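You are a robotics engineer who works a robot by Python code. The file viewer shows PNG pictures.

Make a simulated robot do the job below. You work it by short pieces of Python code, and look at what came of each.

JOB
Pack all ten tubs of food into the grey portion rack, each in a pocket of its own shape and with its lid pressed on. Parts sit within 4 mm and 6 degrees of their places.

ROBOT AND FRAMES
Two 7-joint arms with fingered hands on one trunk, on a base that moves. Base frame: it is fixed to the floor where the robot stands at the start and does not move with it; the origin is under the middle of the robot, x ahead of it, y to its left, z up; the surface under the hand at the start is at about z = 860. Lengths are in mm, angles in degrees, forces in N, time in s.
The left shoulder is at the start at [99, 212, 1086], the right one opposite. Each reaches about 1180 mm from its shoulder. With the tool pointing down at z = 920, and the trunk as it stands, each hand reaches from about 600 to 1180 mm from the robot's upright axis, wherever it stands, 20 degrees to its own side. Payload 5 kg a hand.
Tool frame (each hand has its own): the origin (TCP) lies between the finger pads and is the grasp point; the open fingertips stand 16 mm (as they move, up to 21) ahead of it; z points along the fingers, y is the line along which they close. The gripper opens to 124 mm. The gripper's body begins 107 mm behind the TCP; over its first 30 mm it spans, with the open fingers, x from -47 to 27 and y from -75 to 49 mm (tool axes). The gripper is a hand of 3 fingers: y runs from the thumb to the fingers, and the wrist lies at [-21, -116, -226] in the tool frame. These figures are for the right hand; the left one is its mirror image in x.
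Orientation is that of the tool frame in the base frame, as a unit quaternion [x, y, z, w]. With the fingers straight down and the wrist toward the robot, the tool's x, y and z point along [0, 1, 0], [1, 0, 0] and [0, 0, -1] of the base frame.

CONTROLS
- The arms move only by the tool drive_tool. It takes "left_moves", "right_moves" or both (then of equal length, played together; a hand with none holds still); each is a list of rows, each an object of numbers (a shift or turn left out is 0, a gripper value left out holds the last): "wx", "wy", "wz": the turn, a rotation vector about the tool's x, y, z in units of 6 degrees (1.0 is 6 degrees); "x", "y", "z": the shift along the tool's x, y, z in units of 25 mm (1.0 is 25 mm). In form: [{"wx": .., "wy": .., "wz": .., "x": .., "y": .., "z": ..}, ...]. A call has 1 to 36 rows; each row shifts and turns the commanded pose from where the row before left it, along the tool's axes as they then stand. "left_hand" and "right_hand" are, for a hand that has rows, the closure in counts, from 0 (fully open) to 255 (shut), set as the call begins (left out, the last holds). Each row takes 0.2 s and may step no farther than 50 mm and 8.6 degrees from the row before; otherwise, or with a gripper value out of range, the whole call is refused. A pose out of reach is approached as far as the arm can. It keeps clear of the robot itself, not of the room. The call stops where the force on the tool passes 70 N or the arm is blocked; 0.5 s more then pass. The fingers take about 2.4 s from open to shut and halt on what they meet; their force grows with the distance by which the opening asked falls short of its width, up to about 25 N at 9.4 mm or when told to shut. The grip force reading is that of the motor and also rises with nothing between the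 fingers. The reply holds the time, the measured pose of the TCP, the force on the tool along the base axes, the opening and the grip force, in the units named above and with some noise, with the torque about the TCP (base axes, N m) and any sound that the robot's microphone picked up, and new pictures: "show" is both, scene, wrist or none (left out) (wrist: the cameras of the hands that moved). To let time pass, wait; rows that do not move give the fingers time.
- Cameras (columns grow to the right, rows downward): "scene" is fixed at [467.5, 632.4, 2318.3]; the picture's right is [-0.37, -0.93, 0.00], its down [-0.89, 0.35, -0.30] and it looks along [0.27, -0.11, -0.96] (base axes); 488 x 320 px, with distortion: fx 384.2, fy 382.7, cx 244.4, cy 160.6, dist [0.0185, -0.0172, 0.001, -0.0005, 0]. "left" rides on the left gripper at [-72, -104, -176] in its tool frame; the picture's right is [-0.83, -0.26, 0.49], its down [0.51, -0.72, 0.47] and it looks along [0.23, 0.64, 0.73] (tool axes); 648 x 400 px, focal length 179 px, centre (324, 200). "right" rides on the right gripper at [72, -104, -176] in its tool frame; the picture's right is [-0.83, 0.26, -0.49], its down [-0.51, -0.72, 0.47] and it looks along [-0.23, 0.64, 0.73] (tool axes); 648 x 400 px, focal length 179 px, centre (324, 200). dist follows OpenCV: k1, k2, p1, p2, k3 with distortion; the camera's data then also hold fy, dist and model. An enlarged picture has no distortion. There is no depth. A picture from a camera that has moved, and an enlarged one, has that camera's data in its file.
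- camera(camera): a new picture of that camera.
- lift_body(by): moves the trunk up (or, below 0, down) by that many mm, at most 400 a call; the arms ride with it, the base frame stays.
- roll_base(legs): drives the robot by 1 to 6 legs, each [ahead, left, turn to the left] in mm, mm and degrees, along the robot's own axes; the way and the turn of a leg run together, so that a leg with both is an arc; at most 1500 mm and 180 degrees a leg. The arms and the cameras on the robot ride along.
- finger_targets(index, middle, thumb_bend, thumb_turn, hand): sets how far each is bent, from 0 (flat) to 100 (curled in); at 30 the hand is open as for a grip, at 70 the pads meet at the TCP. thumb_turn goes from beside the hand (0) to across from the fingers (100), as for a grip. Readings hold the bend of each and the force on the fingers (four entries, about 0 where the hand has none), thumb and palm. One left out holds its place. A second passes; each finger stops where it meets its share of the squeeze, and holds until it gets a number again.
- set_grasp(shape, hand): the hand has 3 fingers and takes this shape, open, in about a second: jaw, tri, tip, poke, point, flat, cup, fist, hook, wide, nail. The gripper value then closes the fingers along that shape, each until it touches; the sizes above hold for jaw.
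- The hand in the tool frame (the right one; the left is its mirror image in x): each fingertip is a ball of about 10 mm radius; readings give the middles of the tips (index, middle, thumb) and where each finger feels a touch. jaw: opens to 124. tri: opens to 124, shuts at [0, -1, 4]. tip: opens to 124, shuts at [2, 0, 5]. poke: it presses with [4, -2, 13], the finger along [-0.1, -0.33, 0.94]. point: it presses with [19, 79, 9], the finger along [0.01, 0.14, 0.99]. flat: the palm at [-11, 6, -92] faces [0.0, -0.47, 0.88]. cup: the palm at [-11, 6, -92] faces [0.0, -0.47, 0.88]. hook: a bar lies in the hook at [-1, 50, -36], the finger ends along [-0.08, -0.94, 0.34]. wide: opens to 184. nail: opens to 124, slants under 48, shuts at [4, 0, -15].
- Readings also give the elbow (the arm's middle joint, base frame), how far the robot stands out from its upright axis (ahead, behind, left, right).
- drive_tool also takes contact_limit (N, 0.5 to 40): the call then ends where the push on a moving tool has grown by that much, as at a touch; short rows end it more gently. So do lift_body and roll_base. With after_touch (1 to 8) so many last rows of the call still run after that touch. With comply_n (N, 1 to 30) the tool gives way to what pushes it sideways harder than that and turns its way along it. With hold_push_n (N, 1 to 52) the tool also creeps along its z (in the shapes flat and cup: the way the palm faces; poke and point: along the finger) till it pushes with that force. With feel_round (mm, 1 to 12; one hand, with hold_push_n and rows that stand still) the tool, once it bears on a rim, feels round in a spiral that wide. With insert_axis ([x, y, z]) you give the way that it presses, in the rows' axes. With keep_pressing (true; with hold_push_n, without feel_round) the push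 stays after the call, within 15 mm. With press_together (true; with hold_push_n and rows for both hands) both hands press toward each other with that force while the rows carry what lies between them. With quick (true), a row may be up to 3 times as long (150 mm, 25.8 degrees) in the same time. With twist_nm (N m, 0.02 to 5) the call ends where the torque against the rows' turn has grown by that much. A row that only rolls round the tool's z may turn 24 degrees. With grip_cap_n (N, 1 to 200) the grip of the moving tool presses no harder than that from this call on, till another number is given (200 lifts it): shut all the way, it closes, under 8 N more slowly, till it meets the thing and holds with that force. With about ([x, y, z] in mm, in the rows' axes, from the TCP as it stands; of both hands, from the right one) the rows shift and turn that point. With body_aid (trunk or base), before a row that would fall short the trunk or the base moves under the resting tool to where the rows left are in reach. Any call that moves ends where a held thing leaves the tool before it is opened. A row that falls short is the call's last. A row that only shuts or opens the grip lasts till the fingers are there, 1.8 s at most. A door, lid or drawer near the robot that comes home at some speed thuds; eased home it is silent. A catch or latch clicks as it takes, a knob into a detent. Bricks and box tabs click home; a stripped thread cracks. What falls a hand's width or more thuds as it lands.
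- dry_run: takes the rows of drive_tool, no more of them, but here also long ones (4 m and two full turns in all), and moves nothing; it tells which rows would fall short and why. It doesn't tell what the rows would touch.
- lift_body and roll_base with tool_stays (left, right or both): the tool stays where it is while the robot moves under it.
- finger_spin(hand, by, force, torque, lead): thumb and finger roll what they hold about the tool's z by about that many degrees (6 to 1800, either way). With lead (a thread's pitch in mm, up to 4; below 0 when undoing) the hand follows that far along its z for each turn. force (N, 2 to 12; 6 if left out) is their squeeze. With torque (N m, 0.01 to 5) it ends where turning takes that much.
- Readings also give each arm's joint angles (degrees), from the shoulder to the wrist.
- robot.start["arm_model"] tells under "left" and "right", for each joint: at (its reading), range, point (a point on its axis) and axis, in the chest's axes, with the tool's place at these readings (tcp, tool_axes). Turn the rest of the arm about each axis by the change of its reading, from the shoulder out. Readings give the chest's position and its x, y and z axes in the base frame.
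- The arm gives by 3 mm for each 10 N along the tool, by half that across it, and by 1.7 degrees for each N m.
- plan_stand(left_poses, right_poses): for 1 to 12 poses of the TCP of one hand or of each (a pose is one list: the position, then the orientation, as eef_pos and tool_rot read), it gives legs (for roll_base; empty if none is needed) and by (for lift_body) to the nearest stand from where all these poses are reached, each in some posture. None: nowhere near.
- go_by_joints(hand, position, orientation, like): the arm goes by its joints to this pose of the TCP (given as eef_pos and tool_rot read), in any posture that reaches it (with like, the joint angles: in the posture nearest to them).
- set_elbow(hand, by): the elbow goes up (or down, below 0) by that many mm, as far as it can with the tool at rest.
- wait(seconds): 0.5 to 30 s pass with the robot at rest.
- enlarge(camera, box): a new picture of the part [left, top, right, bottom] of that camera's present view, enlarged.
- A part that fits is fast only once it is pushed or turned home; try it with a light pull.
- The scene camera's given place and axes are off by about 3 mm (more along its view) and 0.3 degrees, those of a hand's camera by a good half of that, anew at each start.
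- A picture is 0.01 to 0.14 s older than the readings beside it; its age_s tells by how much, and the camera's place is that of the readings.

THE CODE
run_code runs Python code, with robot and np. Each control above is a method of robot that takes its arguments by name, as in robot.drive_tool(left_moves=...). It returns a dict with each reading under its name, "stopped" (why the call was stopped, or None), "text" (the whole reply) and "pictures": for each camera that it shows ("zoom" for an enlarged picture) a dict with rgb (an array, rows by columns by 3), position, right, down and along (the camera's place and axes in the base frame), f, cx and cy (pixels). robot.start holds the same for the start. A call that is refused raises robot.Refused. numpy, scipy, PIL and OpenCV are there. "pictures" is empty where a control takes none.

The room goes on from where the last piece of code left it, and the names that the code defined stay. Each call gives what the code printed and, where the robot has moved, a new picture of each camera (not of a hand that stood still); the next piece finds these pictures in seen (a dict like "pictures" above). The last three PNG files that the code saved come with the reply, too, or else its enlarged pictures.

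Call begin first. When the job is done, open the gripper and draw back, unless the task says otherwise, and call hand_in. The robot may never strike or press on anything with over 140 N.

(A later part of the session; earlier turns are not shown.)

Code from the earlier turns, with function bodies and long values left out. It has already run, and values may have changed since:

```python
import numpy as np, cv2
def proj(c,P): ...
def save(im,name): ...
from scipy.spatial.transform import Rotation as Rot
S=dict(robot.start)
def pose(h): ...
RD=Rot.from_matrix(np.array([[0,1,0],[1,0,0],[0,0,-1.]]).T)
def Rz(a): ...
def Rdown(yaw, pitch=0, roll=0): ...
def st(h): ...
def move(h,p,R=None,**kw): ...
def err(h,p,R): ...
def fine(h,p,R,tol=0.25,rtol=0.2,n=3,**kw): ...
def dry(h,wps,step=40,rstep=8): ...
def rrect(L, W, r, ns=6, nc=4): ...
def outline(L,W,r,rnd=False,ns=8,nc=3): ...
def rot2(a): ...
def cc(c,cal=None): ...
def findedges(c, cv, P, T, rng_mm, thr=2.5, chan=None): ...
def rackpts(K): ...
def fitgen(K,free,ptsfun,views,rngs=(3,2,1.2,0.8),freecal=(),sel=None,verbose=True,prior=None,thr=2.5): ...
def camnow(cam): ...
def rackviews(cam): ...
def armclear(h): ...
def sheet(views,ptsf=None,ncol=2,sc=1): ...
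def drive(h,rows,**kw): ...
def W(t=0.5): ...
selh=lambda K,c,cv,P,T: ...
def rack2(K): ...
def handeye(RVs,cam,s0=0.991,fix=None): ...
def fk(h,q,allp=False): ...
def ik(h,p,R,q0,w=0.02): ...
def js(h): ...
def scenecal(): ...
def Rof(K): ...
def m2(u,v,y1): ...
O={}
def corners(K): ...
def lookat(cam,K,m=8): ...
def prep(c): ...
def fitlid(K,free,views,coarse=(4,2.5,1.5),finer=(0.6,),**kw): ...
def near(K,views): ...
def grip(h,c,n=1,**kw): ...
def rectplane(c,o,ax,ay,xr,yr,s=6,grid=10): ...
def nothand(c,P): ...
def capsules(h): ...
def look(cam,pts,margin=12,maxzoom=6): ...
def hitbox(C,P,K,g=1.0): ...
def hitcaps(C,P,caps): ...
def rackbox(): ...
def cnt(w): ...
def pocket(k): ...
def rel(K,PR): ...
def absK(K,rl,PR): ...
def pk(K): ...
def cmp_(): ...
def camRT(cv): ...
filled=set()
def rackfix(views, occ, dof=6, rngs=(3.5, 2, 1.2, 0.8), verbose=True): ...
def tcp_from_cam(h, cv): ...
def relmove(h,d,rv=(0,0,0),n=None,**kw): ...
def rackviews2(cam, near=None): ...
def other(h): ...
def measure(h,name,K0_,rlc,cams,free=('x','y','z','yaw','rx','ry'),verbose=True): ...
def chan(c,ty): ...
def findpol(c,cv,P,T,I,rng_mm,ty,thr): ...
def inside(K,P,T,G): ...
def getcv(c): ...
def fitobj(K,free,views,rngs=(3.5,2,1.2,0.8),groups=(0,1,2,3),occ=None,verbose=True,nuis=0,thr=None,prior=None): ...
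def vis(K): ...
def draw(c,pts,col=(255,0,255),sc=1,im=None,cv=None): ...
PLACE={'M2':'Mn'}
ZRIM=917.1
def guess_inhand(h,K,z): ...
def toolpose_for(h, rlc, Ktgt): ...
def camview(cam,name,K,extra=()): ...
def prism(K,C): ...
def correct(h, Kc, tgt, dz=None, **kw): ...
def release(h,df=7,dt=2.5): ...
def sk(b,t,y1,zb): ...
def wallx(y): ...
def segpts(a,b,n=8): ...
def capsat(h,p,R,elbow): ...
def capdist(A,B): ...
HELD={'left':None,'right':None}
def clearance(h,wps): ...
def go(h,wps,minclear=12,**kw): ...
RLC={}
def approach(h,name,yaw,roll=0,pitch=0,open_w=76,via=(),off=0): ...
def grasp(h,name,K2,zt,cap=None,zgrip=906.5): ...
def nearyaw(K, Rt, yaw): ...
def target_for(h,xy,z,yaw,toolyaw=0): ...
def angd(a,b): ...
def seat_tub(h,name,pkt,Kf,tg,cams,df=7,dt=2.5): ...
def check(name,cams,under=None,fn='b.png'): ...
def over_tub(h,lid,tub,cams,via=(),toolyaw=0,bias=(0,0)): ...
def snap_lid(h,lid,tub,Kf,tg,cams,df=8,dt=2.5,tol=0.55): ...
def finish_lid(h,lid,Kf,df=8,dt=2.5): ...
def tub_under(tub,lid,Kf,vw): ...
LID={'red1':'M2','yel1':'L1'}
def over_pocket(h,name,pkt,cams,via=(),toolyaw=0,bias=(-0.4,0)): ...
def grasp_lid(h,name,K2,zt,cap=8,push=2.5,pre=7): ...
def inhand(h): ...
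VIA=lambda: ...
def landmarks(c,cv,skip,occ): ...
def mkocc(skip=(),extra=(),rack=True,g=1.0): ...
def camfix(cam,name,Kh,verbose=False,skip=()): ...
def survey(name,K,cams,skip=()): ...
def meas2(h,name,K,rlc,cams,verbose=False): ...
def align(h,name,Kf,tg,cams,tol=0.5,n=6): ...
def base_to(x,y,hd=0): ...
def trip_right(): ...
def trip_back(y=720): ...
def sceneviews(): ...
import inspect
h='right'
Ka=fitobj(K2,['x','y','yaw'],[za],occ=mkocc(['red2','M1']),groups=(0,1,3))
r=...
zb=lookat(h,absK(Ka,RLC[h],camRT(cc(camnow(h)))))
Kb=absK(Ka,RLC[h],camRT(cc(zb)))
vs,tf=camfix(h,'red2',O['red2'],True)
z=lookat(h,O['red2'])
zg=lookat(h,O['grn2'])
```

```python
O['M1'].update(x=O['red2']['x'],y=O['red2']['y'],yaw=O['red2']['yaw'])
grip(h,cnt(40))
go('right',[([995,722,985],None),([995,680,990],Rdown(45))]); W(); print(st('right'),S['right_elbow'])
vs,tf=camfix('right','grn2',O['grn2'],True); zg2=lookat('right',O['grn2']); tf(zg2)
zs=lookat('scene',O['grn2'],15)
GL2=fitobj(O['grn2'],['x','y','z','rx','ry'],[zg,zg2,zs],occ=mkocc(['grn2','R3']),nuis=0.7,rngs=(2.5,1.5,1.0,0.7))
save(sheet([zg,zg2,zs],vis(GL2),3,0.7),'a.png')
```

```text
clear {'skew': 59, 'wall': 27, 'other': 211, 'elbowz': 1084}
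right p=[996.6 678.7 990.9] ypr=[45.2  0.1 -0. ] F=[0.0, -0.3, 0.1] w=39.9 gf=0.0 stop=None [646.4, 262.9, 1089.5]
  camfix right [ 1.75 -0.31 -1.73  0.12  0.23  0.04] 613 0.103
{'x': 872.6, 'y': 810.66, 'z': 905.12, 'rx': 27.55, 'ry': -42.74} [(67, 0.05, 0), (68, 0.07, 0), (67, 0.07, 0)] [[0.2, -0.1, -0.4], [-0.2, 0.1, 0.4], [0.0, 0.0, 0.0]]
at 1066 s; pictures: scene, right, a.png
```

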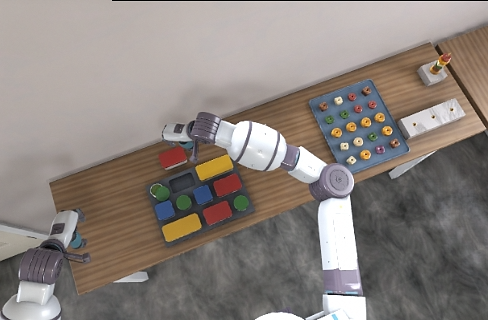

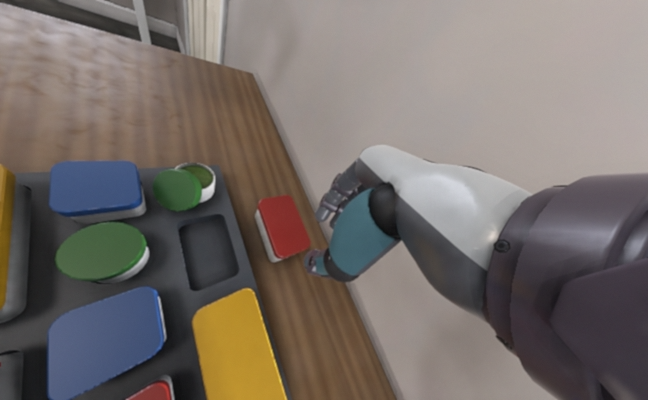

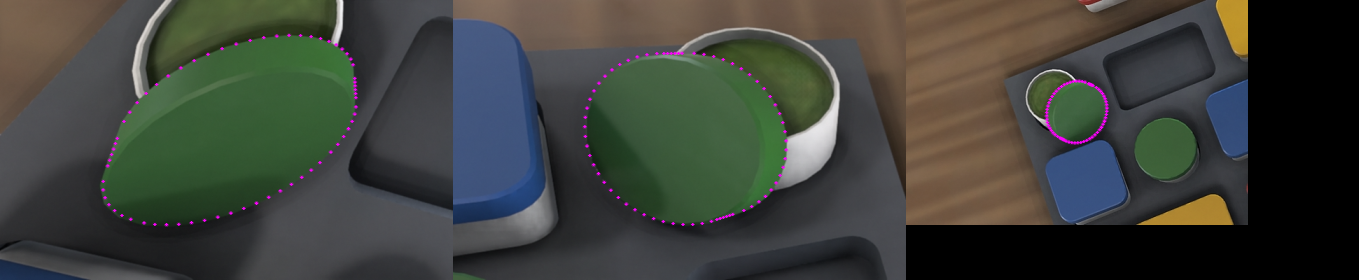

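```python
O['grn2']=GL2; h='left'
grip(h,cnt(62)); W(); print(S[h+'_shape'],S[h+'_grip_width'],S[h+'_fingertips'])
def pinchpose(K,az=21,phi=12,hmid=6.0):
    up=Rof(K).apply([0,0,1]); c=np.array([K['x'],K['y'],K['z']])+hmid*up
    a=np.cross(up,[0,0,1]); a/=np.linalg.norm(a)
    if a[1]>0: a=-a
    s=np.cross(up,a); s*=np.sign(s[2])
    y=a*np.cos(np.radians(az))-s*np.sin(np.radians(az)); z=-up; x=np.cross(y,z)
    R=Rot.from_matrix(np.c_[x,y,z]); 
    R1=R*Rot.from_euler('y',phi,degrees=True); R2=R*Rot.from_euler('y',-phi,degrees=True)
    R=R1 if R1.apply([0,0,1])[2]<R2.apply([0,0,1])[2] else R2
    ft=np.array(S[h+'_fingertips']); m=(ft[0]+ft[2])/2
    return c-R.apply(m),R,c
def sdf(P,K):
    l=Rof(K).inv().apply(P-np.array([K['x'],K['y'],K['z']+K['H']/2]))
    # long axis is local y or x ?
    if K['rnd']: d2=np.hypot(l[:,0],l[:,1])-K['W']/2
    else:
        q=abs(l[:,:2])-(np.array([K['W'],K['L']])/2-K['r']); d2=np.linalg.norm(np.maximum(q,0),axis=1)+np.minimum(q.max(1),0)-K['r']
    dz=abs(l[:,2])-K['H']/2
    return np.hypot(np.maximum(d2,0),np.maximum(dz,0))+np.minimum(np.maximum(d2,dz),0)
def chains(p,R):
    ft=np.array(S[h+'_fingertips']); th=ft[2]; f=ft[0]
    out={}
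    for n,ch in(('thumb',[th,th+[0,-10,-24],np.array([0,-54+(th[1]+40)*0.4,-65])]),('index',[f,f+[0,13,-16],np.array([f[0],60+(f[1]-39)*0.6,-43])])):
        out[n]=np.vstack([np.linspace(p+R.apply(a),p+R.apply(b),12) for a,b in zip(ch[:-1],ch[1:])])
    return out
for az,phi in((15,12),(18,12),(21,12),(24,12),(21,0),(18,20)):
    p,R,c=pinchpose(GL2,az,phi); C=chains(p,R)
    print(az,phi,p.round(1),(R*RD.inv()).as_euler('ZYX',degrees=True).round(0),{n:{k:round(float(sdf(P,O[k]).min()),1) for k in('blu1','grn3','R3')} for n,P in C.items()},'index z',C['index'][:,2].min().round(1))
p,R,c=pinchpose(GL2,20,12); up=Rof(GL2).apply([0,0,1])
wps=[([801,960,1060],Rdown(-40)),(p+up*60+[0,0,45],R),(p+up*40,R),(p,R)]
print(dry(h,[(np.array(a,float),b) for a,b in wps])); print(clearance(h,wps))
```

```text
tip 59.8 [[-0.2, 40.5, 4.8], [12.9, -4.7, -57.3], [0.6, -40.1, 4.2]]
15 12 [866.7 806.1 912.5] [-62.  11.  36.] {'thumb': {'blu1': 11.2, 'grn3': 72.9, 'R3': 18.0}, 'index': {'blu1': 57.0, 'grn3': 43.0, 'R3': 28.0}} index z 900.6
18 12 [866.7 806.1 912.5] [-64.  14.  36.] {'thumb': {'blu1': 13.4, 'grn3': 74.2, 'R3': 17.0}, 'index': {'blu1': 56.0, 'grn3': 40.7, 'R3': 28.4}} index z 899.1
21 12 [866.8 806.1 912.5] [-66.  16.  35.] {'thumb': {'blu1': 15.7, 'grn3': 75.4, 'R3': 16.1}, 'index': {'blu1': 55.0, 'grn3': 38.3, 'R3': 28.7}} index z 897.6
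24 12 [866.8 806.  912.5] [-69.  18.  35.] {'thumb': {'blu1': 17.9, 'grn3': 76.5, 'R3': 15.3}, 'index': {'blu1': 54.0, 'grn3': 35.9, 'R3': 28.9}} index z 896.1
21 0 [866.1 806.  911.9] [-66.  16.  47.] {'thumb': {'blu1': 13.5, 'grn3': 69.6, 'R3': 16.2}, 'index': {'blu1': 55.1, 'grn3': 30.2, 'R3': 28.6}} index z 897.6
18 20 [867.2 806.3 912.8] [-64.  14.  28.] {'thumb': {'blu1': 14.7, 'grn3': 77.9, 'R3': 17.0}, 'index': {'blu1': 56.0, 'grn3': 46.3, 'R3': 28.4}} index z 899.1
every row is in reach
left fingertips at the last pose, as now bent (base frame): [[885.0, 774.0, 898.0], [850.0, 788.0, 965.0], [852.0, 844.0, 920.0]]
{'skew': 250, 'wall': 193, 'other': 64, 'elbowz': 1148}
at 1068 s; pictures: scene, left
```

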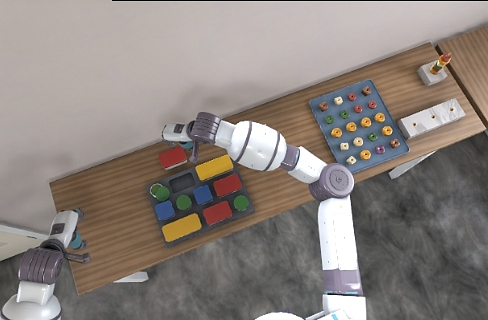

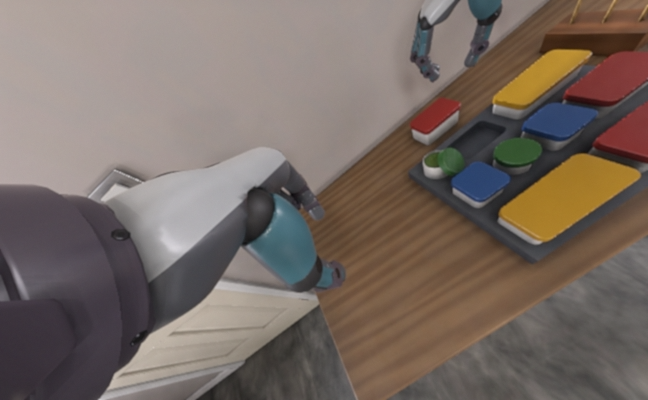

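```python
grip(h,cnt(64)); W(); print(S[h+'_grip_width'],S[h+'_fingertips'])
pG,RG,cG=pinchpose(GL2,21,12); zt=RG.apply([0,0,1])
go(h,[([801,960,1060],Rdown(-40)),(pG-zt*60+[0,0,45],RG),(pG-zt*30,RG)],step=20,rstep=5); W(); js(h)
def tipdots(v,t,Rt):
    ft=np.array(S['left_fingertips']); out=[]
    for f in(ft[0],ft[2]):
        c=t+Rt.apply(f); d=c-getcv(v)['position'] if 'cv' not in v else c-v['cv']['position']; d/=np.linalg.norm(d); a=np.cross(d,[0,0,1]); a/=np.linalg.norm(a); b=np.cross(d,a)
        out+=[c+10*(a*np.cos(u)+b*np.sin(u)) for u in np.linspace(0,2*np.pi,24)]
    return np.array(out)
vs,tf=camfix(h,'grn2',GL2,True); zl=lookat(h,GL2); tf(zl); t,Rt=tcp_from_cam(h,zl['cv'])
print('tcp cam',t.round(2),'read',pose(h)[0],'want',(pG-zt*30).round(2),'rot err',(Rt*RG.inv()).as_rotvec(degrees=True).round(2))
vs,tf=camfix('right','grn2',GL2,True); zr=look('right',np.vstack([tipdots(zg2,t,Rt),[[cG[0]+a,cG[1]+b,905] for a in(-30,30) for b in(-30,30)]]),8); tf(zr)
K3=fitobj(GL2,['x','y','z'],[zl,zr],occ=mkocc(['grn2','R3']),nuis=0.7,rngs=(2.5,1.5,1.0,0.7))
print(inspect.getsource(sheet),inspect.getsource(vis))
im=zr['rgb'].copy()
for u in proj(zr['cv'],tipdots(zr,t,Rt)): cv2.circle(im,tuple(np.round(u).astype(int)),1,(255,255,0),-1)
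save(np.hstack([sheet([zl],vis(GL2),1),im]),'a.png')
```

```text
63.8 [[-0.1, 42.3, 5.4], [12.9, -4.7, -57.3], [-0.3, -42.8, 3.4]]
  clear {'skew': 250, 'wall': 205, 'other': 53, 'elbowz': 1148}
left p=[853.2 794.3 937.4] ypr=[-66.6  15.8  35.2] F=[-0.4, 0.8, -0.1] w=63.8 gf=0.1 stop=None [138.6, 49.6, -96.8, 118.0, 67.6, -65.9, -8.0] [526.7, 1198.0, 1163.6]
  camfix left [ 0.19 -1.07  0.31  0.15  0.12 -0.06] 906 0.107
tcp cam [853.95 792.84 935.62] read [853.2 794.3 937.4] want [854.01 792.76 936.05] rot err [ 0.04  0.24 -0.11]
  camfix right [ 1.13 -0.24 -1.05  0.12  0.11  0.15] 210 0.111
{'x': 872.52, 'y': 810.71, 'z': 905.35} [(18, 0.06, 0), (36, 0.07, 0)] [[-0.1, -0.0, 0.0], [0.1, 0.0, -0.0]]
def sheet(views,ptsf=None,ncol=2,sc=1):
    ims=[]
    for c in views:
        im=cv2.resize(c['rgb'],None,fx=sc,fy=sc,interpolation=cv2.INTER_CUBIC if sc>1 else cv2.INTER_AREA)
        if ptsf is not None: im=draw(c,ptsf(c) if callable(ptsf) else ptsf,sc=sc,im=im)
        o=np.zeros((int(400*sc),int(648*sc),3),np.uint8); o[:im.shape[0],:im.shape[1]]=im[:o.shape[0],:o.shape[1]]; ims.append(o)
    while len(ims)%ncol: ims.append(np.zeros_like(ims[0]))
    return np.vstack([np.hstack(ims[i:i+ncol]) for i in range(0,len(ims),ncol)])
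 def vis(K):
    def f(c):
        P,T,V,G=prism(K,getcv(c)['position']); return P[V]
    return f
at 1074 s; pictures: scene, left, a.png
```

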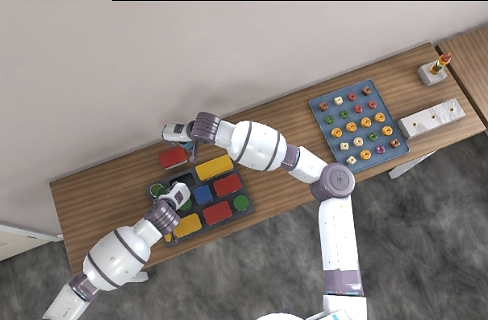

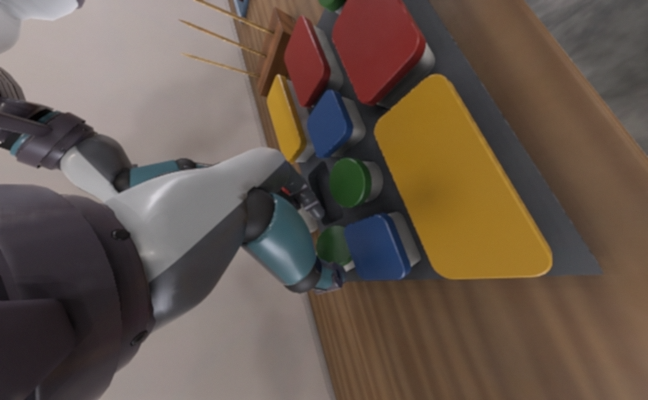

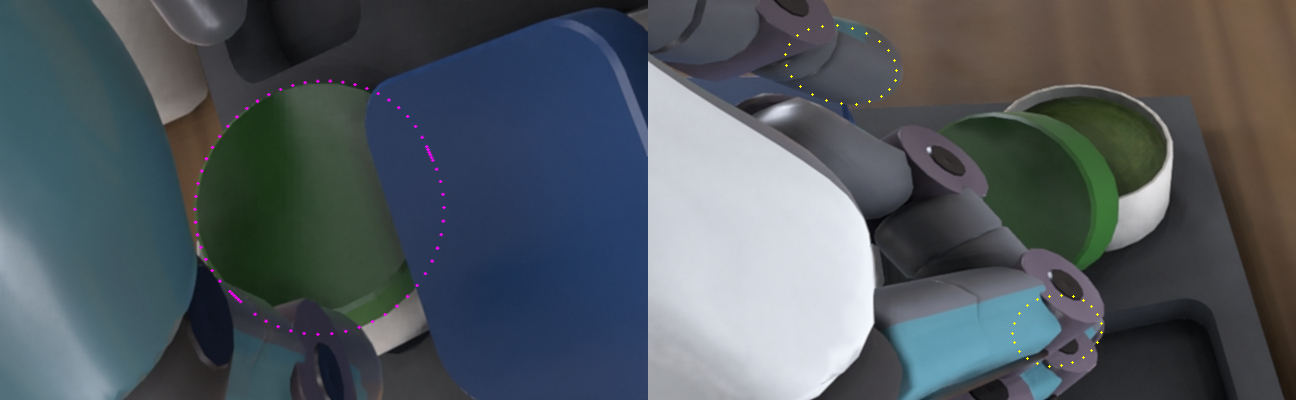

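```python
d=pG-t; print(d,np.linalg.norm(d))
r=relmove(h,d*0.6,step=4,contact_limit=2); 
if not r['stopped']: r=relmove(h,d*0.4,step=2,contact_limit=2)
W(); print(st(h),S[h+'_finger forces'],S[h+'_mean force'],S[h+'_fingertips'])
vs,tf=camfix(h,'grn2',GL2,True); zl=lookat(h,GL2); tf(zl); t,Rt=tcp_from_cam(h,zl['cv'])
print('tcp cam',t.round(2),'read',pose(h)[0],'want',pG.round(2),'err tool',RG.inv().apply(t-pG).round(2))
vs,tf=camfix('right','grn2',GL2,True); zr=look('right',np.vstack([tipdots(zg2,t,Rt),[[cG[0]+a,cG[1]+b,905] for a in(-30,30) for b in(-30,30)]]),8); tf(zr)
im=sheet([zr],vis(GL2),1)
for u in proj(zr['cv'],tipdots(zr,t,Rt)): cv2.circle(im,tuple(np.round(u).astype(int)),1,(255,255,0),-1)
im2=sheet([zl],vis(GL2),1)
for u in proj(zl['cv'],tipdots(zl,t,Rt)): cv2.circle(im2,tuple(np.round(u).astype(int)),1,(255,255,0),-1)
save(np.hstack([im2,im]),'a.png')
```

```text
[ 13.34917022  12.95743098 -23.09374901] 29.6549592265766
left p=[867.5 806.1 912.5] ypr=[-66.6  15.8  35.2] F=[0.1, 0.8, -0.2] w=63.8 gf=0.1 stop=None [0.1, 0.0, 0.0, 0.0, 0.0, 0.1] [-0.09, -0.25, 0.25] [[-0.1, 42.3, 5.4], [12.9, -4.7, -57.3], [-0.3, -42.8, 3.4]]
  camfix left [-0.95 -0.73  1.52  0.14  0.19 -0.07] 704 0.122
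tcp cam [867.15 806.31 912.23] read [867.5 806.1 912.5] want [867.3  805.79 912.52] err tool [-0.18 -0.44  0.39]
  camfix right [ 1.41 -0.15 -1.11  0.08  0.16  0.13] 269 0.094
at 1078 s; pictures: scene, left, a.png
```

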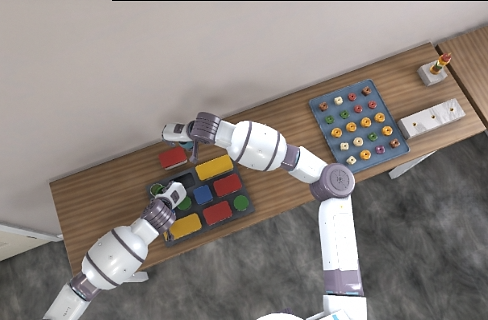

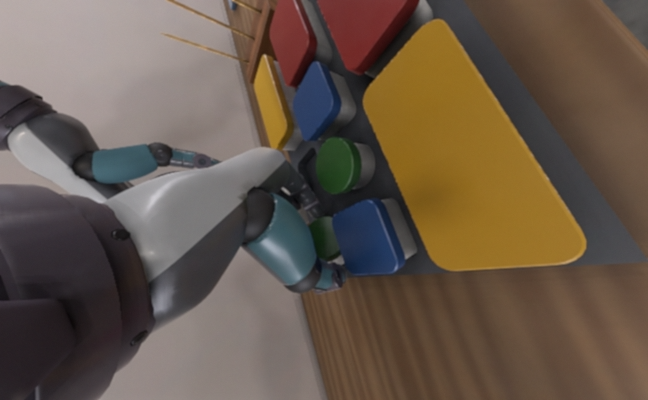

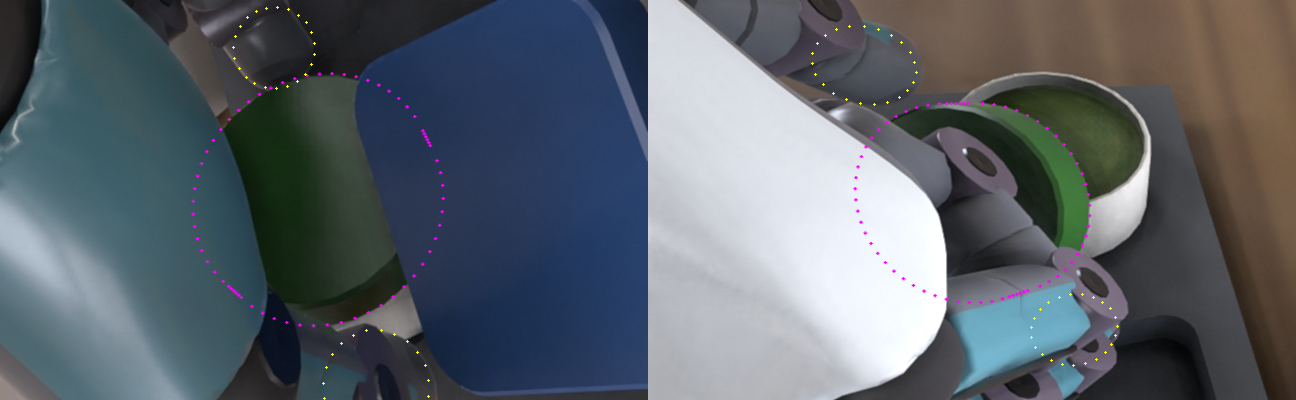

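```python
grip(h,255,2,grip_cap_n=6); W(); print(st(h),S[h+'_fingertips'],S[h+'_finger forces'],S[h+'_mean force'])
if S[h+'_grip_width']>56: W(1); print(st(h),S[h+'_fingertips'],S[h+'_finger forces'])
assert 44<S[h+'_grip_width']<56
RLC[h]=rel(GL2,camRT(zl['cv'])); HELD[h]=dict(GL2)
r=relmove(h,np.array([-0.33,-0.25,0.91])*20,step=4,contact_limit=3); W(); print(st(h),S[h+'_fingertips'],S[h+'_finger forces'],S[h+'_mean force'])
O['grn2']=dict(GL2,x=0,y=0,z=-500)
Kb=absK(GL2,RLC[h],camRT(cc(camnow(h)))); vw=[lookat(h,Kb),lookat('right',Kb),lookat('scene',Kb,15)]
save(sheet(vw,vis(Kb),3,0.7),'a.png')
```

```text
left p=[867.6 806.  912.5] ypr=[-66.6  15.8  35.2] F=[-0.6, -0.4, 0.7] w=49.1 gf=6.3 stop=None [[0.1, 35.6, 5.1], [13.6, -4.6, -69.9], [0.0, -32.9, 3.7]] [5.4, 0.0, 0.0, 0.0, 5.4, 0.0] [0.01, -0.06, 0.19]
left p=[861.8 801.9 930.7] ypr=[-66.6  15.8  35.2] F=[1.0, -0.3, 0.3] w=49.1 gf=6.8 stop=None [[0.1, 35.6, 5.1], [12.8, -3.4, -70.6], [0.0, -32.9, 3.7]] [5.5, 0.1, 0.0, 0.0, 5.5, 0.0] [0.13, 0.28, -0.02]
at 1082 s; pictures: scene, left, a.png
```

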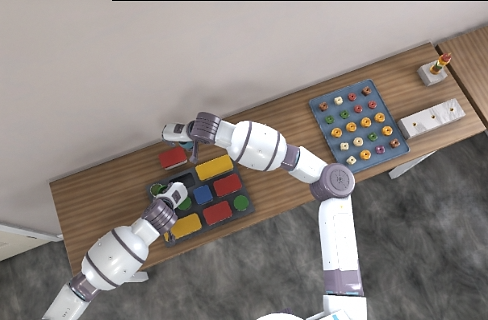

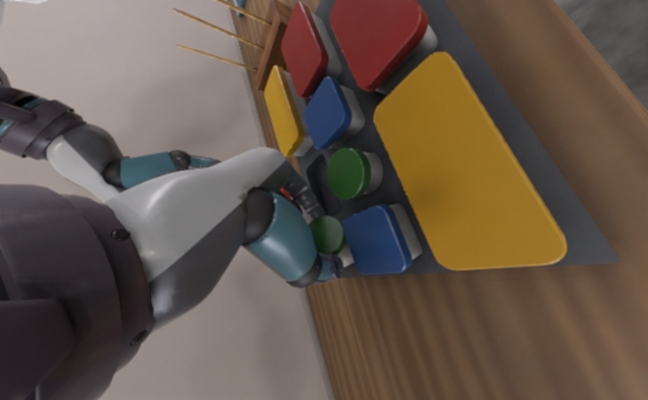

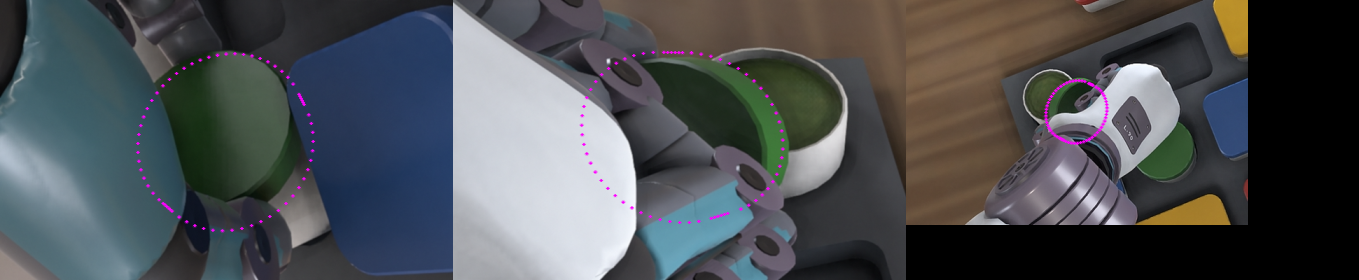

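```python
p_,R_=pose(h)
vs,tfl=camfix(h,'grn2',Kb,True); zl=lookat(h,Kb,14); tfl(zl); t,Rt=tcp_from_cam(h,zl['cv'])
vs,tfr=camfix('right','grn2',Kb,True); zr=lookat('right',Kb,14); tfr(zr); zs=lookat('scene',Kb,15)
save(sheet([zl,zr],None,2,1),'b.png')
def lid_in_pinch(t,Rt,ang,dx=0,dz=0):
    ft=np.array(S[h+'_fingertips']); m=(ft[0]+ft[2])/2; Rl=Rt*Rot.from_euler('y',ang,degrees=True)*Rot.from_euler('x',180,degrees=True)
    c=t+Rt.apply(m+[dx,0,dz])-Rl.apply([0,0,6]); e=Rl.as_euler('ZYX',degrees=True)
    return dict(GL2,x=c[0],y=c[1],z=c[2],yaw=e[0],ry=e[1],rx=e[2])
def inpinch(K,t,Rt):
    up=Rt.inv().apply(Rof(K).apply([0,0,1])); c=Rt.inv().apply(np.array([K['x'],K['y'],K['z']])+Rof(K).apply([0,0,6])-t)
    return 'centre',c.round(1).tolist(),'pivot',round(np.degrees(np.arctan2(-up[0],-up[2])),1),'skew',round(np.degrees(np.arcsin(up[1])),1)
print(inpinch(Kb,t,Rt))
res=[]
for ang in(-30,-15,0,15,30):
    K0=lid_in_pinch(t,Rt,ang); K1=fitobj(K0,['x','y','z','rx','ry'],[zl,zr,zs],occ=mkocc(['grn2']),nuis=0.7,rngs=(5,3.5,2,1.2,0.8)); print(ang,inpinch(K1,t,Rt)); res.append(K1)
save(np.vstack([sheet([zl,zr,zs],vis(k),3,0.5) for k in res]),'a.png')
```

```text
camfix left [-0.74 -0.81  0.28  0.19  0.19 -0.07] 723 0.102
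  camfix right [ 1.33 -0.19 -1.17  0.09  0.15  0.14] 260 0.096
('centre', [0.3, -0.8, 5.4], 'pivot', np.float64(12.1), 'skew', np.float64(-0.3))
{'x': 864.42, 'y': 801.84, 'z': 922.04, 'rx': 11.94, 'ry': -12.37} [(11, 0.68, 7), (27, 0.13, 1), (24, 0.16, 4)] [[0.0, -0.4, 0.0], [0.0, -0.1, -0.1], [-0.1, 0.6, 0.1]]
-30 ('centre', [0.7, 2.0, 3.0], 'pivot', np.float64(-22.8), 'skew', np.float64(-3.9))
{'x': 865.19, 'y': 801.02, 'z': 923.09, 'rx': 5.14, 'ry': -17.72} [(12, 0.52, 7), (26, 0.1, 5), (26, 0.19, 8)] [[0.0, -0.3, 0.1], [0.2, -0.1, -0.1], [-0.2, 0.4, -0.0]]
-15 ('centre', [1.2, 1.9, 2.0], 'pivot', np.float64(-16.7), 'skew', np.float64(-11.8))
{'x': 867.89, 'y': 803.26, 'z': 923.63, 'rx': 21.04, 'ry': -45.35} [(12, 0.06, 0), (28, 0.08, 0), (25, 0.07, 0)] [[-0.1, -0.2, -0.0], [0.0, 0.1, 0.0], [0.0, 0.1, 0.0]]
0 ('centre', [1.2, 2.2, 3.5], 'pivot', np.float64(10.9), 'skew', np.float64(2.1))
{'x': 868.0, 'y': 803.25, 'z': 923.62, 'rx': 25.84, 'ry': -43.6} [(12, 0.06, 0), (27, 0.07, 0), (24, 0.06, 0)] [[-0.1, -0.1, -0.1], [0.0, 0.1, 0.0], [0.1, 0.1, 0.0]]
15 ('centre', [1.3, 2.2, 3.5], 'pivot', np.float64(11.4), 'skew', np.float64(1.8))
{'x': 868.04, 'y': 803.26, 'z': 923.62, 'rx': 34.13, 'ry': -38.4} [(12, 0.04, 0), (26, 0.08, 0), (25, 0.06, 0)] [[-0.1, -0.1, -0.1], [0.0, 0.1, 0.0], [0.1, 0.1, 0.0]]
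30 ('centre', [1.3, 2.2, 3.6], 'pivot', np.float64(11.6), 'skew', np.float64(1.9))
at 1082 s; pictures: b.png, a.png
```

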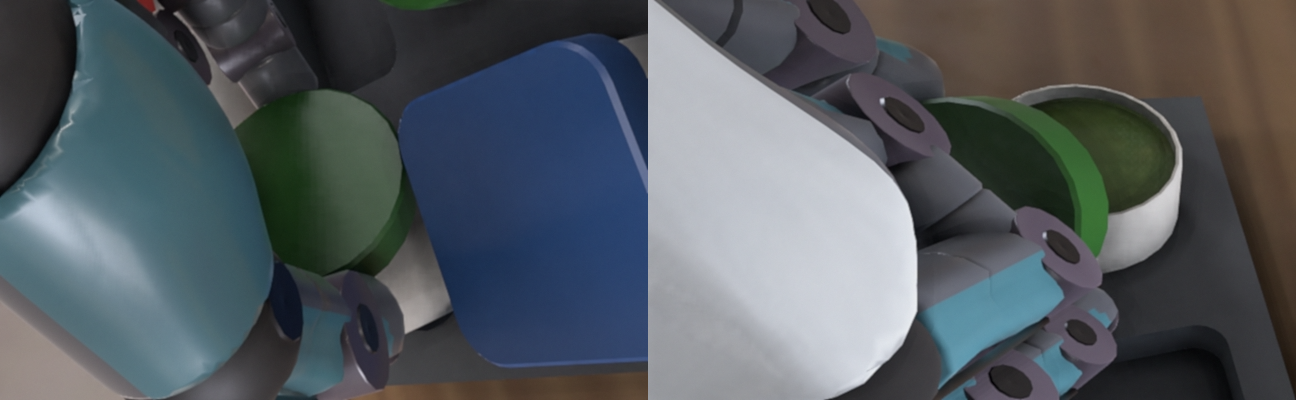

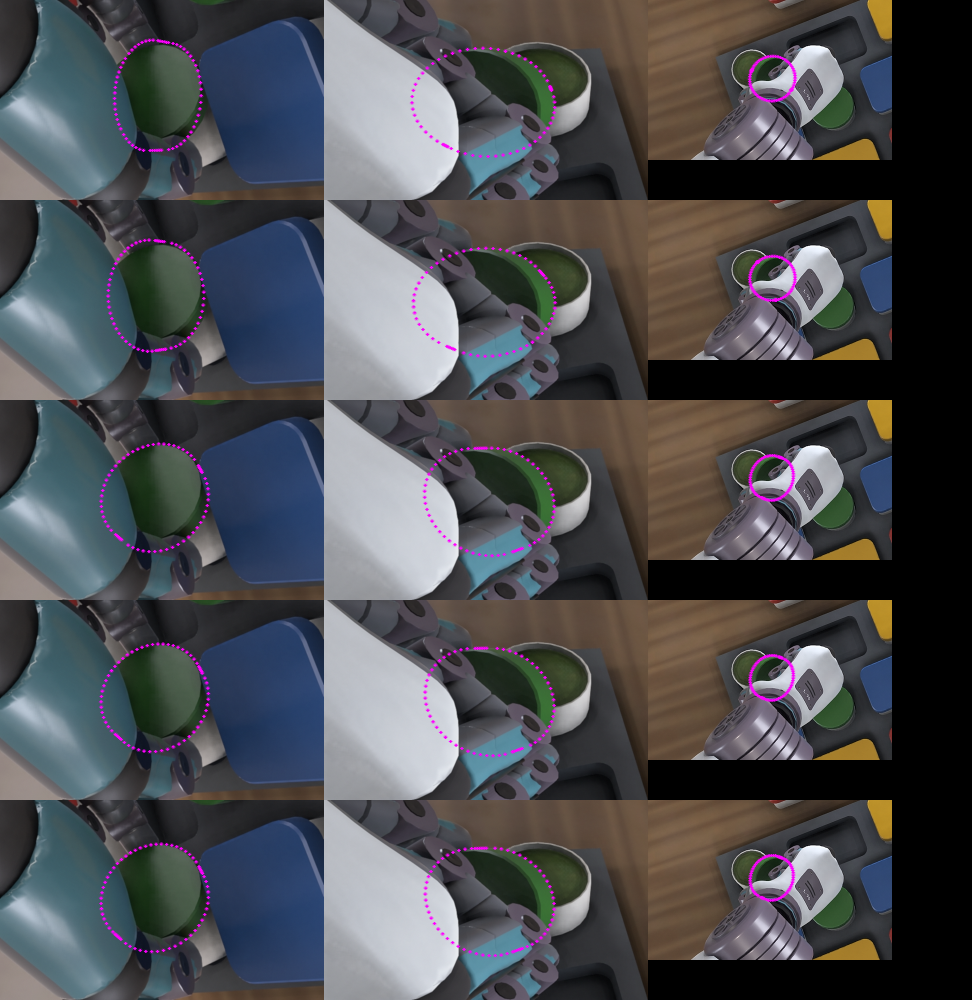

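```python
Kp=res[3]; save(sheet([zl,zr],vis(Kp),2,1),'a.png')
```

```text
at 1082 s; pictures: a.png
```

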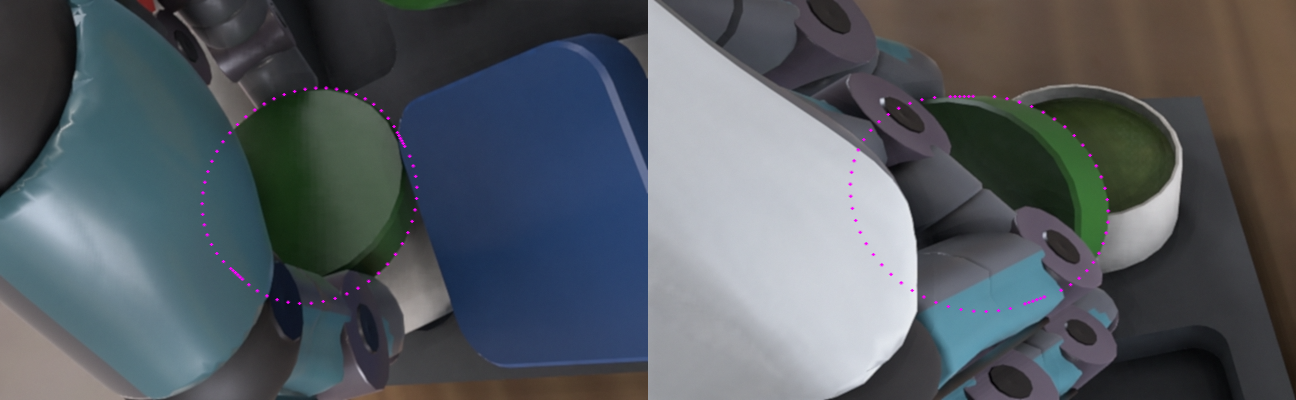

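```python
RLC[h]=rel(Kp,camRT(zl['cv'])); HELD[h]=Kp
T=O['R3']; tg,p,R=target_for(h,np.array([888.3,824.6]),ZRIM+13,0,-55)
print(p,(R*RD.inv()).as_euler('ZYX',degrees=True))
p0,R0=pose(h)
go(h,[(p0+[0,0,22],R0),(p+[0,0,8],R),(p,R)],step=12,rstep=6); W(); js(h); print(S[h+'_fingertips'],S[h+'_finger forces'])
Kh=absK(Kp,RLC[h],camRT(cc(camnow(h))))
vs,tfl=camfix(h,'grn2',Kh,True); zl=lookat(h,Kh,14); tfl(zl); t,Rt=tcp_from_cam(h,zl['cv']); Kh=absK(Kp,RLC[h],camRT(zl['cv']))
vs,tfr=camfix('right','grn2',Kh,True); zr=lookat('right',Kh,14); tfr(zr); zs=lookat('scene',Kh,15)
Kf=fitobj(Kh,['x','y','z','rx','ry'],[zl,zr,zs],occ=mkocc(['grn2'],g=0.3),nuis=0.7,rngs=(5,3.5,2,1.2,0.8)); print(inpinch(Kf,t,Rt))
save(sheet([zl,zr,zs],vis(Kf),2,1),'a.png')
```

```text
[886.5136065  826.23159736 939.74512553] [-55.36349358  -1.82827506 -11.38571426]
  clear {'skew': 264, 'wall': 127, 'other': 78, 'elbowz': 1102}
left p=[887.  826.1 940.5] ypr=[-55.3  -1.6 -11.3] F=[0.2, 0.2, -0.5] w=49.1 gf=6.2 stop=None [129.1, 53.4, -86.2, 93.4, 113.2, -61.5, -16.0] [511.9, 1216.4, 1105.9]
[[0.1, 35.6, 5.1], [12.8, -3.4, -70.6], [0.0, -32.9, 3.7]] [5.4, 0.2, 0.0, 0.0, 5.4, 0.1]
  camfix left [ 2.09  0.15  1.01  0.05  0.26 -0.16] 953 0.093
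  camfix right [ 1.98 -0.31 -1.88  0.11  0.3   0.03] 632 0.103
{'x': 888.45, 'y': 824.49, 'z': 929.05, 'rx': 0.68, 'ry': 0.05} [(25, 0.03, 0), (41, 0.07, 1), (36, 0.06, 1)] [[-0.3, 0.1, -0.1], [0.2, 0.1, 0.1], [0.1, -0.1, 0.0]]
('centre', [1.4, 2.3, 4.5], 'pivot', np.float64(11.5), 'skew', np.float64(2.3))
at 1086 s; pictures: scene, left, a.png
```

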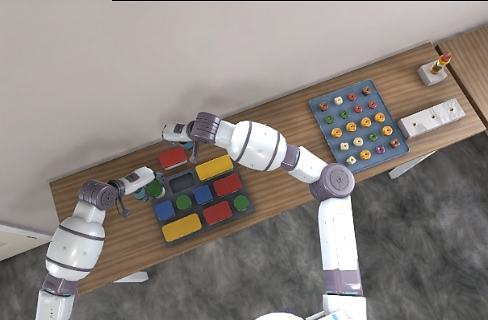

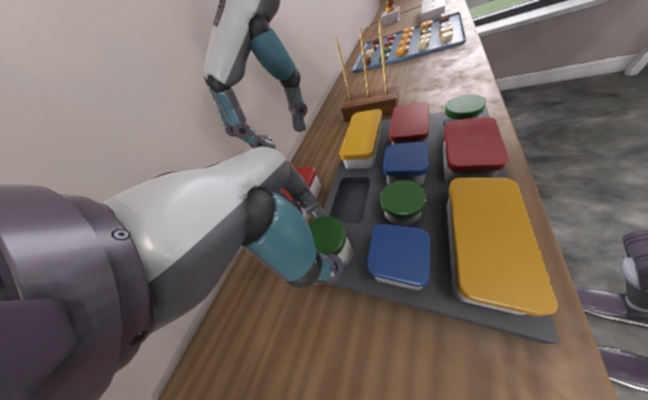

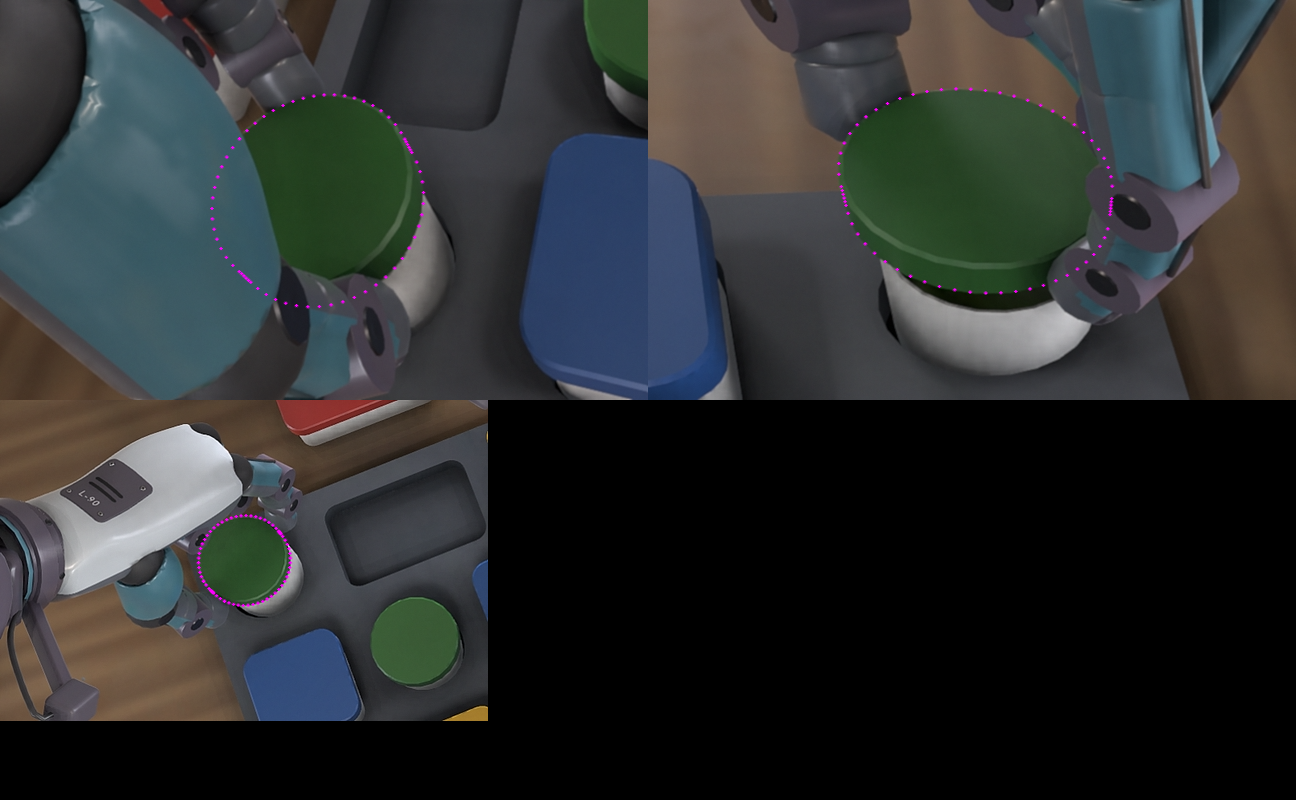

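```python
RLC[h]=rel(Kf,camRT(zl['cv'])); HELD[h]=Kf
T=fitobj(O['R3'],['x','y'],[zl,zr,zs],occ=mkocc(['R3','grn2'],[Kf],g=0.3),groups=(0,2,3),nuis=0.7,rngs=(2,1.2,0.8))
save(sheet([zl,zr,zs],vis(T),2,1),'a.png')
```

```text
{'x': 889.0, 'y': 821.82} [(18, 0.09, 4), (9, 0.09, 0)] [[0.0, -0.0, -0.0], [-0.2, 0.3, 0.2], [0.2, -0.3, 0.0]]
at 1086 s; pictures: a.png
```

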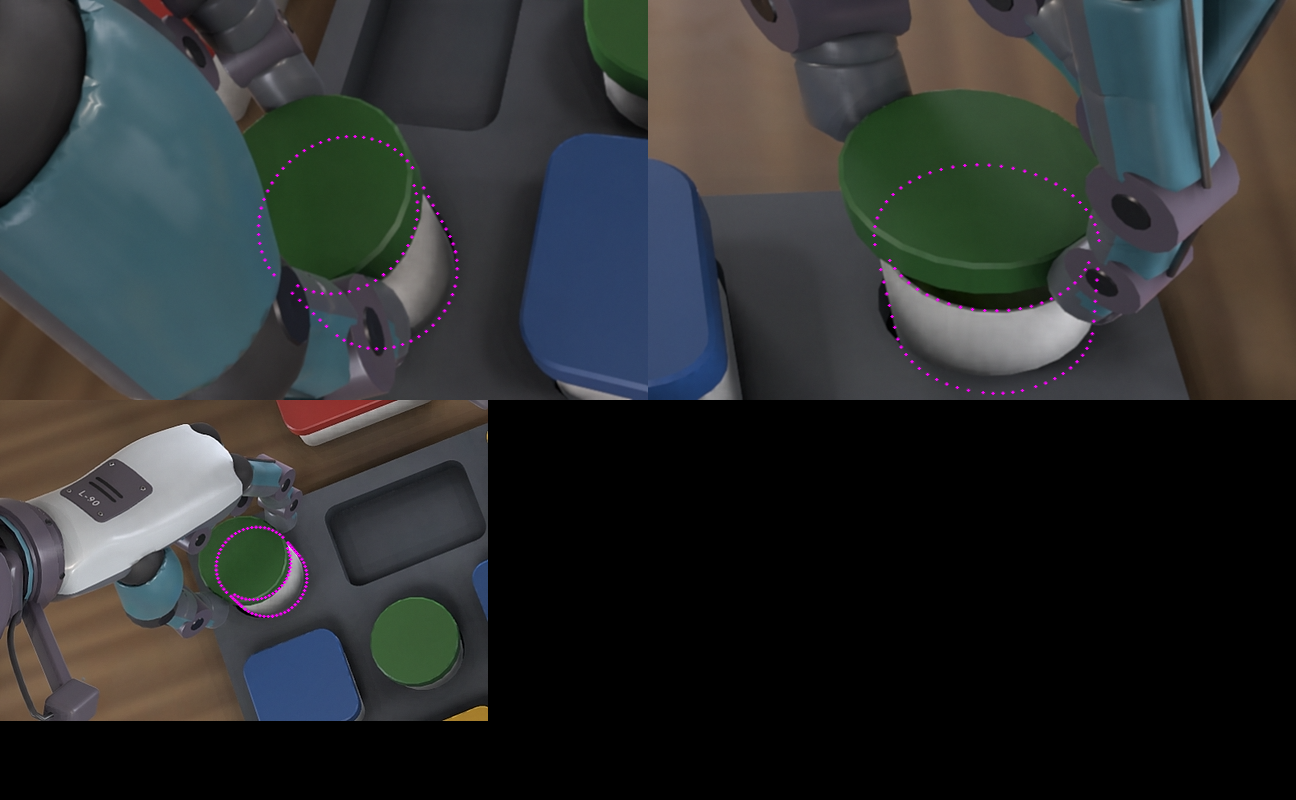

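```python
relmove(h,[15,28,25],step=12); W(); print(st(h),S[h+'_fingertips'],S[h+'_finger forces'])
Kh=absK(Kf,RLC[h],camRT(cc(camnow(h)))); vw=[]
for cam in('left','right'):
    vs,tf=camfix(cam,'R3',Kh,True,skip=['grn2']); z=lookat(cam,T); tf(z); vw.append(z)
vw.append(lookat('scene',T,15))
oc=mkocc(['R3','grn2'],[Kh],g=1)
T2=fitobj(T,['x','y'],vw,occ=oc,groups=(0,2,3),nuis=0.7,rngs=(2,1.2,0.8))
T3=fitobj(T2,['x','y','z','rx','ry'],vw,occ=oc,groups=(0,2,3),nuis=0.7,rngs=(1.2,0.8))
rim=np.array([T3['x'],T3['y'],T3['z']])+Rof(T3).apply([0,0,49]); print('rim',rim,'pocket',pocket('Rf'))
save(sheet(vw,vis(T3),2,1),'a.png')
```

```text
left p=[900.8 855.  964.6] ypr=[-55.3  -1.6 -11.3] F=[0.1, 0.9, -0.9] w=49.1 gf=5.8 stop=None [[0.1, 35.6, 5.1], [12.8, -3.4, -70.6], [0.0, -32.9, 3.7]] [5.4, 0.1, 0.0, 0.0, 5.5, 0.0]
  camfix left [ 0.75  0.79 -0.37  0.01  0.28 -0.09] 956 0.107
  camfix right [ 1.8  -0.47 -1.84  0.16  0.25  0.03] 631 0.124
{'x': 889.32, 'y': 822.54} [(36, 0.13, 0), (61, 0.16, 0), (50, 0.08, 0)] [[-0.2, -0.3, 0.3], [-0.0, 0.3, 0.7], [0.2, 0.1, 0.0]]
{'x': 889.05, 'y': 822.25, 'z': 866.45, 'rx': 0.51, 'ry': 0.49} [(36, 0.06, 0), (62, 0.06, 0), (50, 0.09, 0)] [[-0.2, 0.1, 0.0], [0.1, -0.1, 0.0], [0.1, -0.0, -0.1]]
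rim [889.54916118 822.58653611 915.44155433] pocket [887.39327001 823.6204171 ]
at 1087 s; pictures: scene, left, a.png
```

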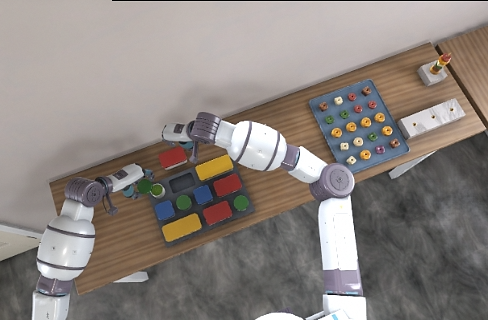

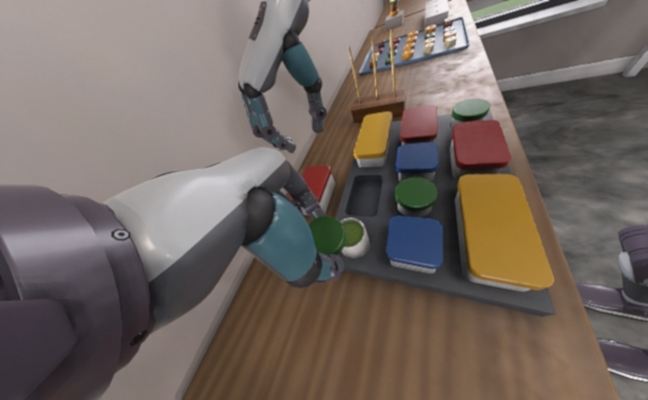

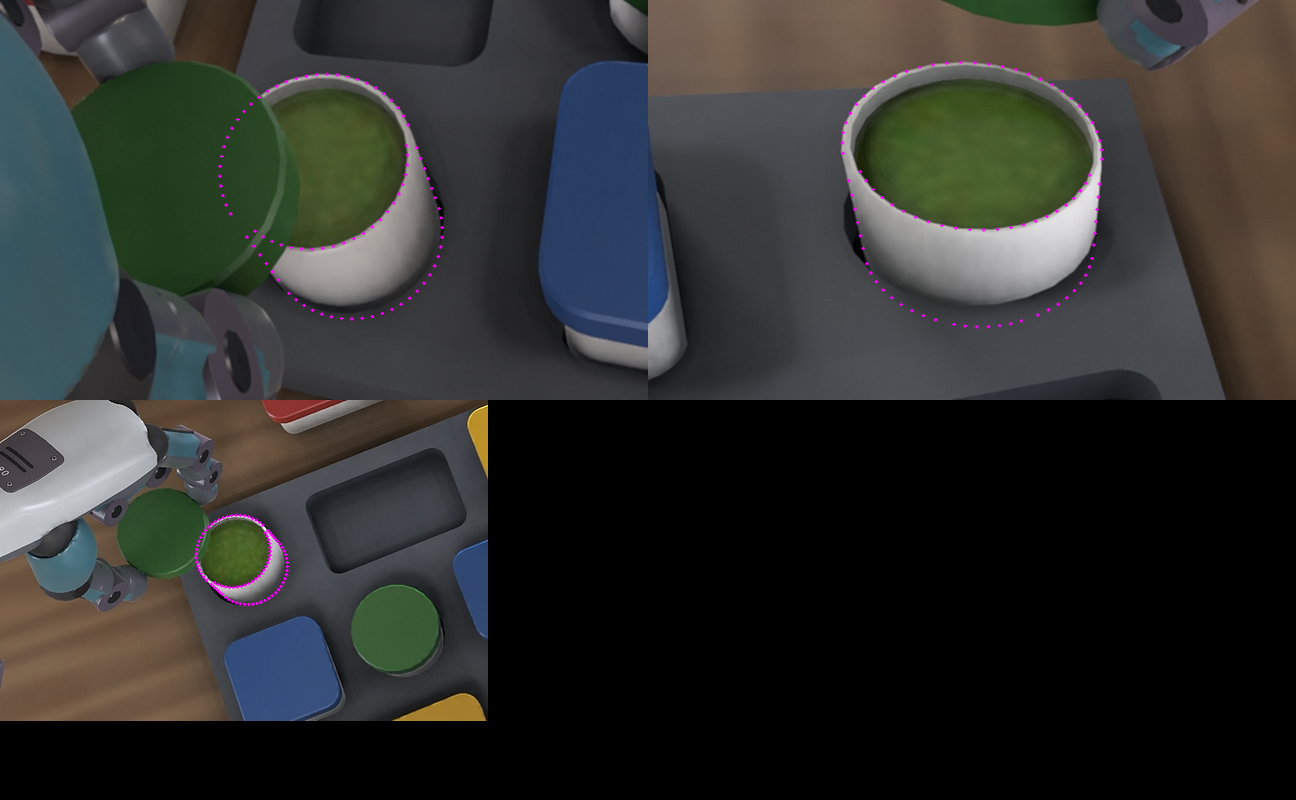

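```python
O['R3']=dict(T2,x=889.45,y=822.6)
Kh=absK(Kf,RLC[h],camRT(vw[0]['cv']))
tg=dict(x=889.5,y=822.6,z=ZRIM+9,yaw=Kh['yaw'])
correct(h,Kh,dict(tg,z=Kh['z']-10),step=12); 
Kf,vw,RLC[h]=meas2(h,'grn2',Kf,RLC[h],['left','right'])
correct(h,Kf,dict(tg,z=ZRIM+4,yaw=Kf['yaw']),step=6,contact_limit=2)
Kf,vw,RLC[h]=meas2(h,'grn2',Kf,RLC[h],['left','right']); tg=dict(tg,z=ZRIM+4)
Kf=align(h,'grn2',Kf,tg,['left','right'],tol=0.45)
Kf,vw,RLC[h]=meas2(h,'grn2',Kf,RLC[h],['left','right']); print(st(h),S[h+'_finger forces'],inpinch(Kf,*tcp_from_cam(h,vw[0]['cv'])))
save(sheet(vw[:2],lambda c:np.vstack([vis(Kf)(c),vis(O['R3'])(c)]),2,1),'a.png')
```

```text
{'x': 888.84, 'y': 821.89, 'z': 944.09, 'rx': -0.33, 'ry': -0.18} [(22, 0.03, 0), (42, 0.06, 2), (34, 0.1, 4)] [[-0.2, 0.0, -0.1], [0.1, -0.0, 0.1], [0.2, -0.0, 0.0]]
{'x': 890.53, 'y': 823.51, 'z': 920.87, 'rx': -0.7, 'ry': 0.28} [(25, 0.07, 0), (42, 0.06, 2), (34, 0.06, 2)] [[-0.2, 0.1, -0.1], [0.1, 0.0, 0.1], [0.1, -0.1, 0.1]]
{'x': 889.21, 'y': 821.9, 'z': 920.89, 'rx': 0.26, 'ry': 0.19} [(25, 0.06, 0), (43, 0.06, 3), (34, 0.06, 2)] [[-0.2, 0.1, -0.1], [0.2, -0.0, 0.1], [0.0, -0.1, 0.0]]
{'x': 889.51, 'y': 822.98, 'z': 920.77, 'rx': 0.42, 'ry': 0.26} [(25, 0.06, 0), (41, 0.06, 1), (34, 0.06, 2)] [[-0.2, 0.1, -0.1], [0.1, -0.0, 0.1], [0.1, -0.1, 0.0]]
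aligned 0.38 0.0 0.42 (array([ 2.5,  2. , 10.2]), array([10.8, -1.7]))
{'x': 889.5, 'y': 822.99, 'z': 920.75, 'rx': 0.46, 'ry': 0.31} [(25, 0.06, 0), (41, 0.06, 1), (34, 0.06, 2)] [[-0.2, 0.1, -0.1], [0.1, -0.0, 0.1], [0.1, -0.1, 0.0]]
left p=[886.5 824.2 931.4] ypr=[-55.5  -1.3 -11. ] F=[1.0, -1.1, 0.6] w=49.3 gf=5.9 stop=None [5.6, 0.1, 0.0, 0.1, 5.6, 0.0] ('centre', [1.4, 2.1, 4.3], 'pivot', np.float64(10.8), 'skew', np.float64(1.7))
at 1093 s; pictures: scene, left, a.png
```

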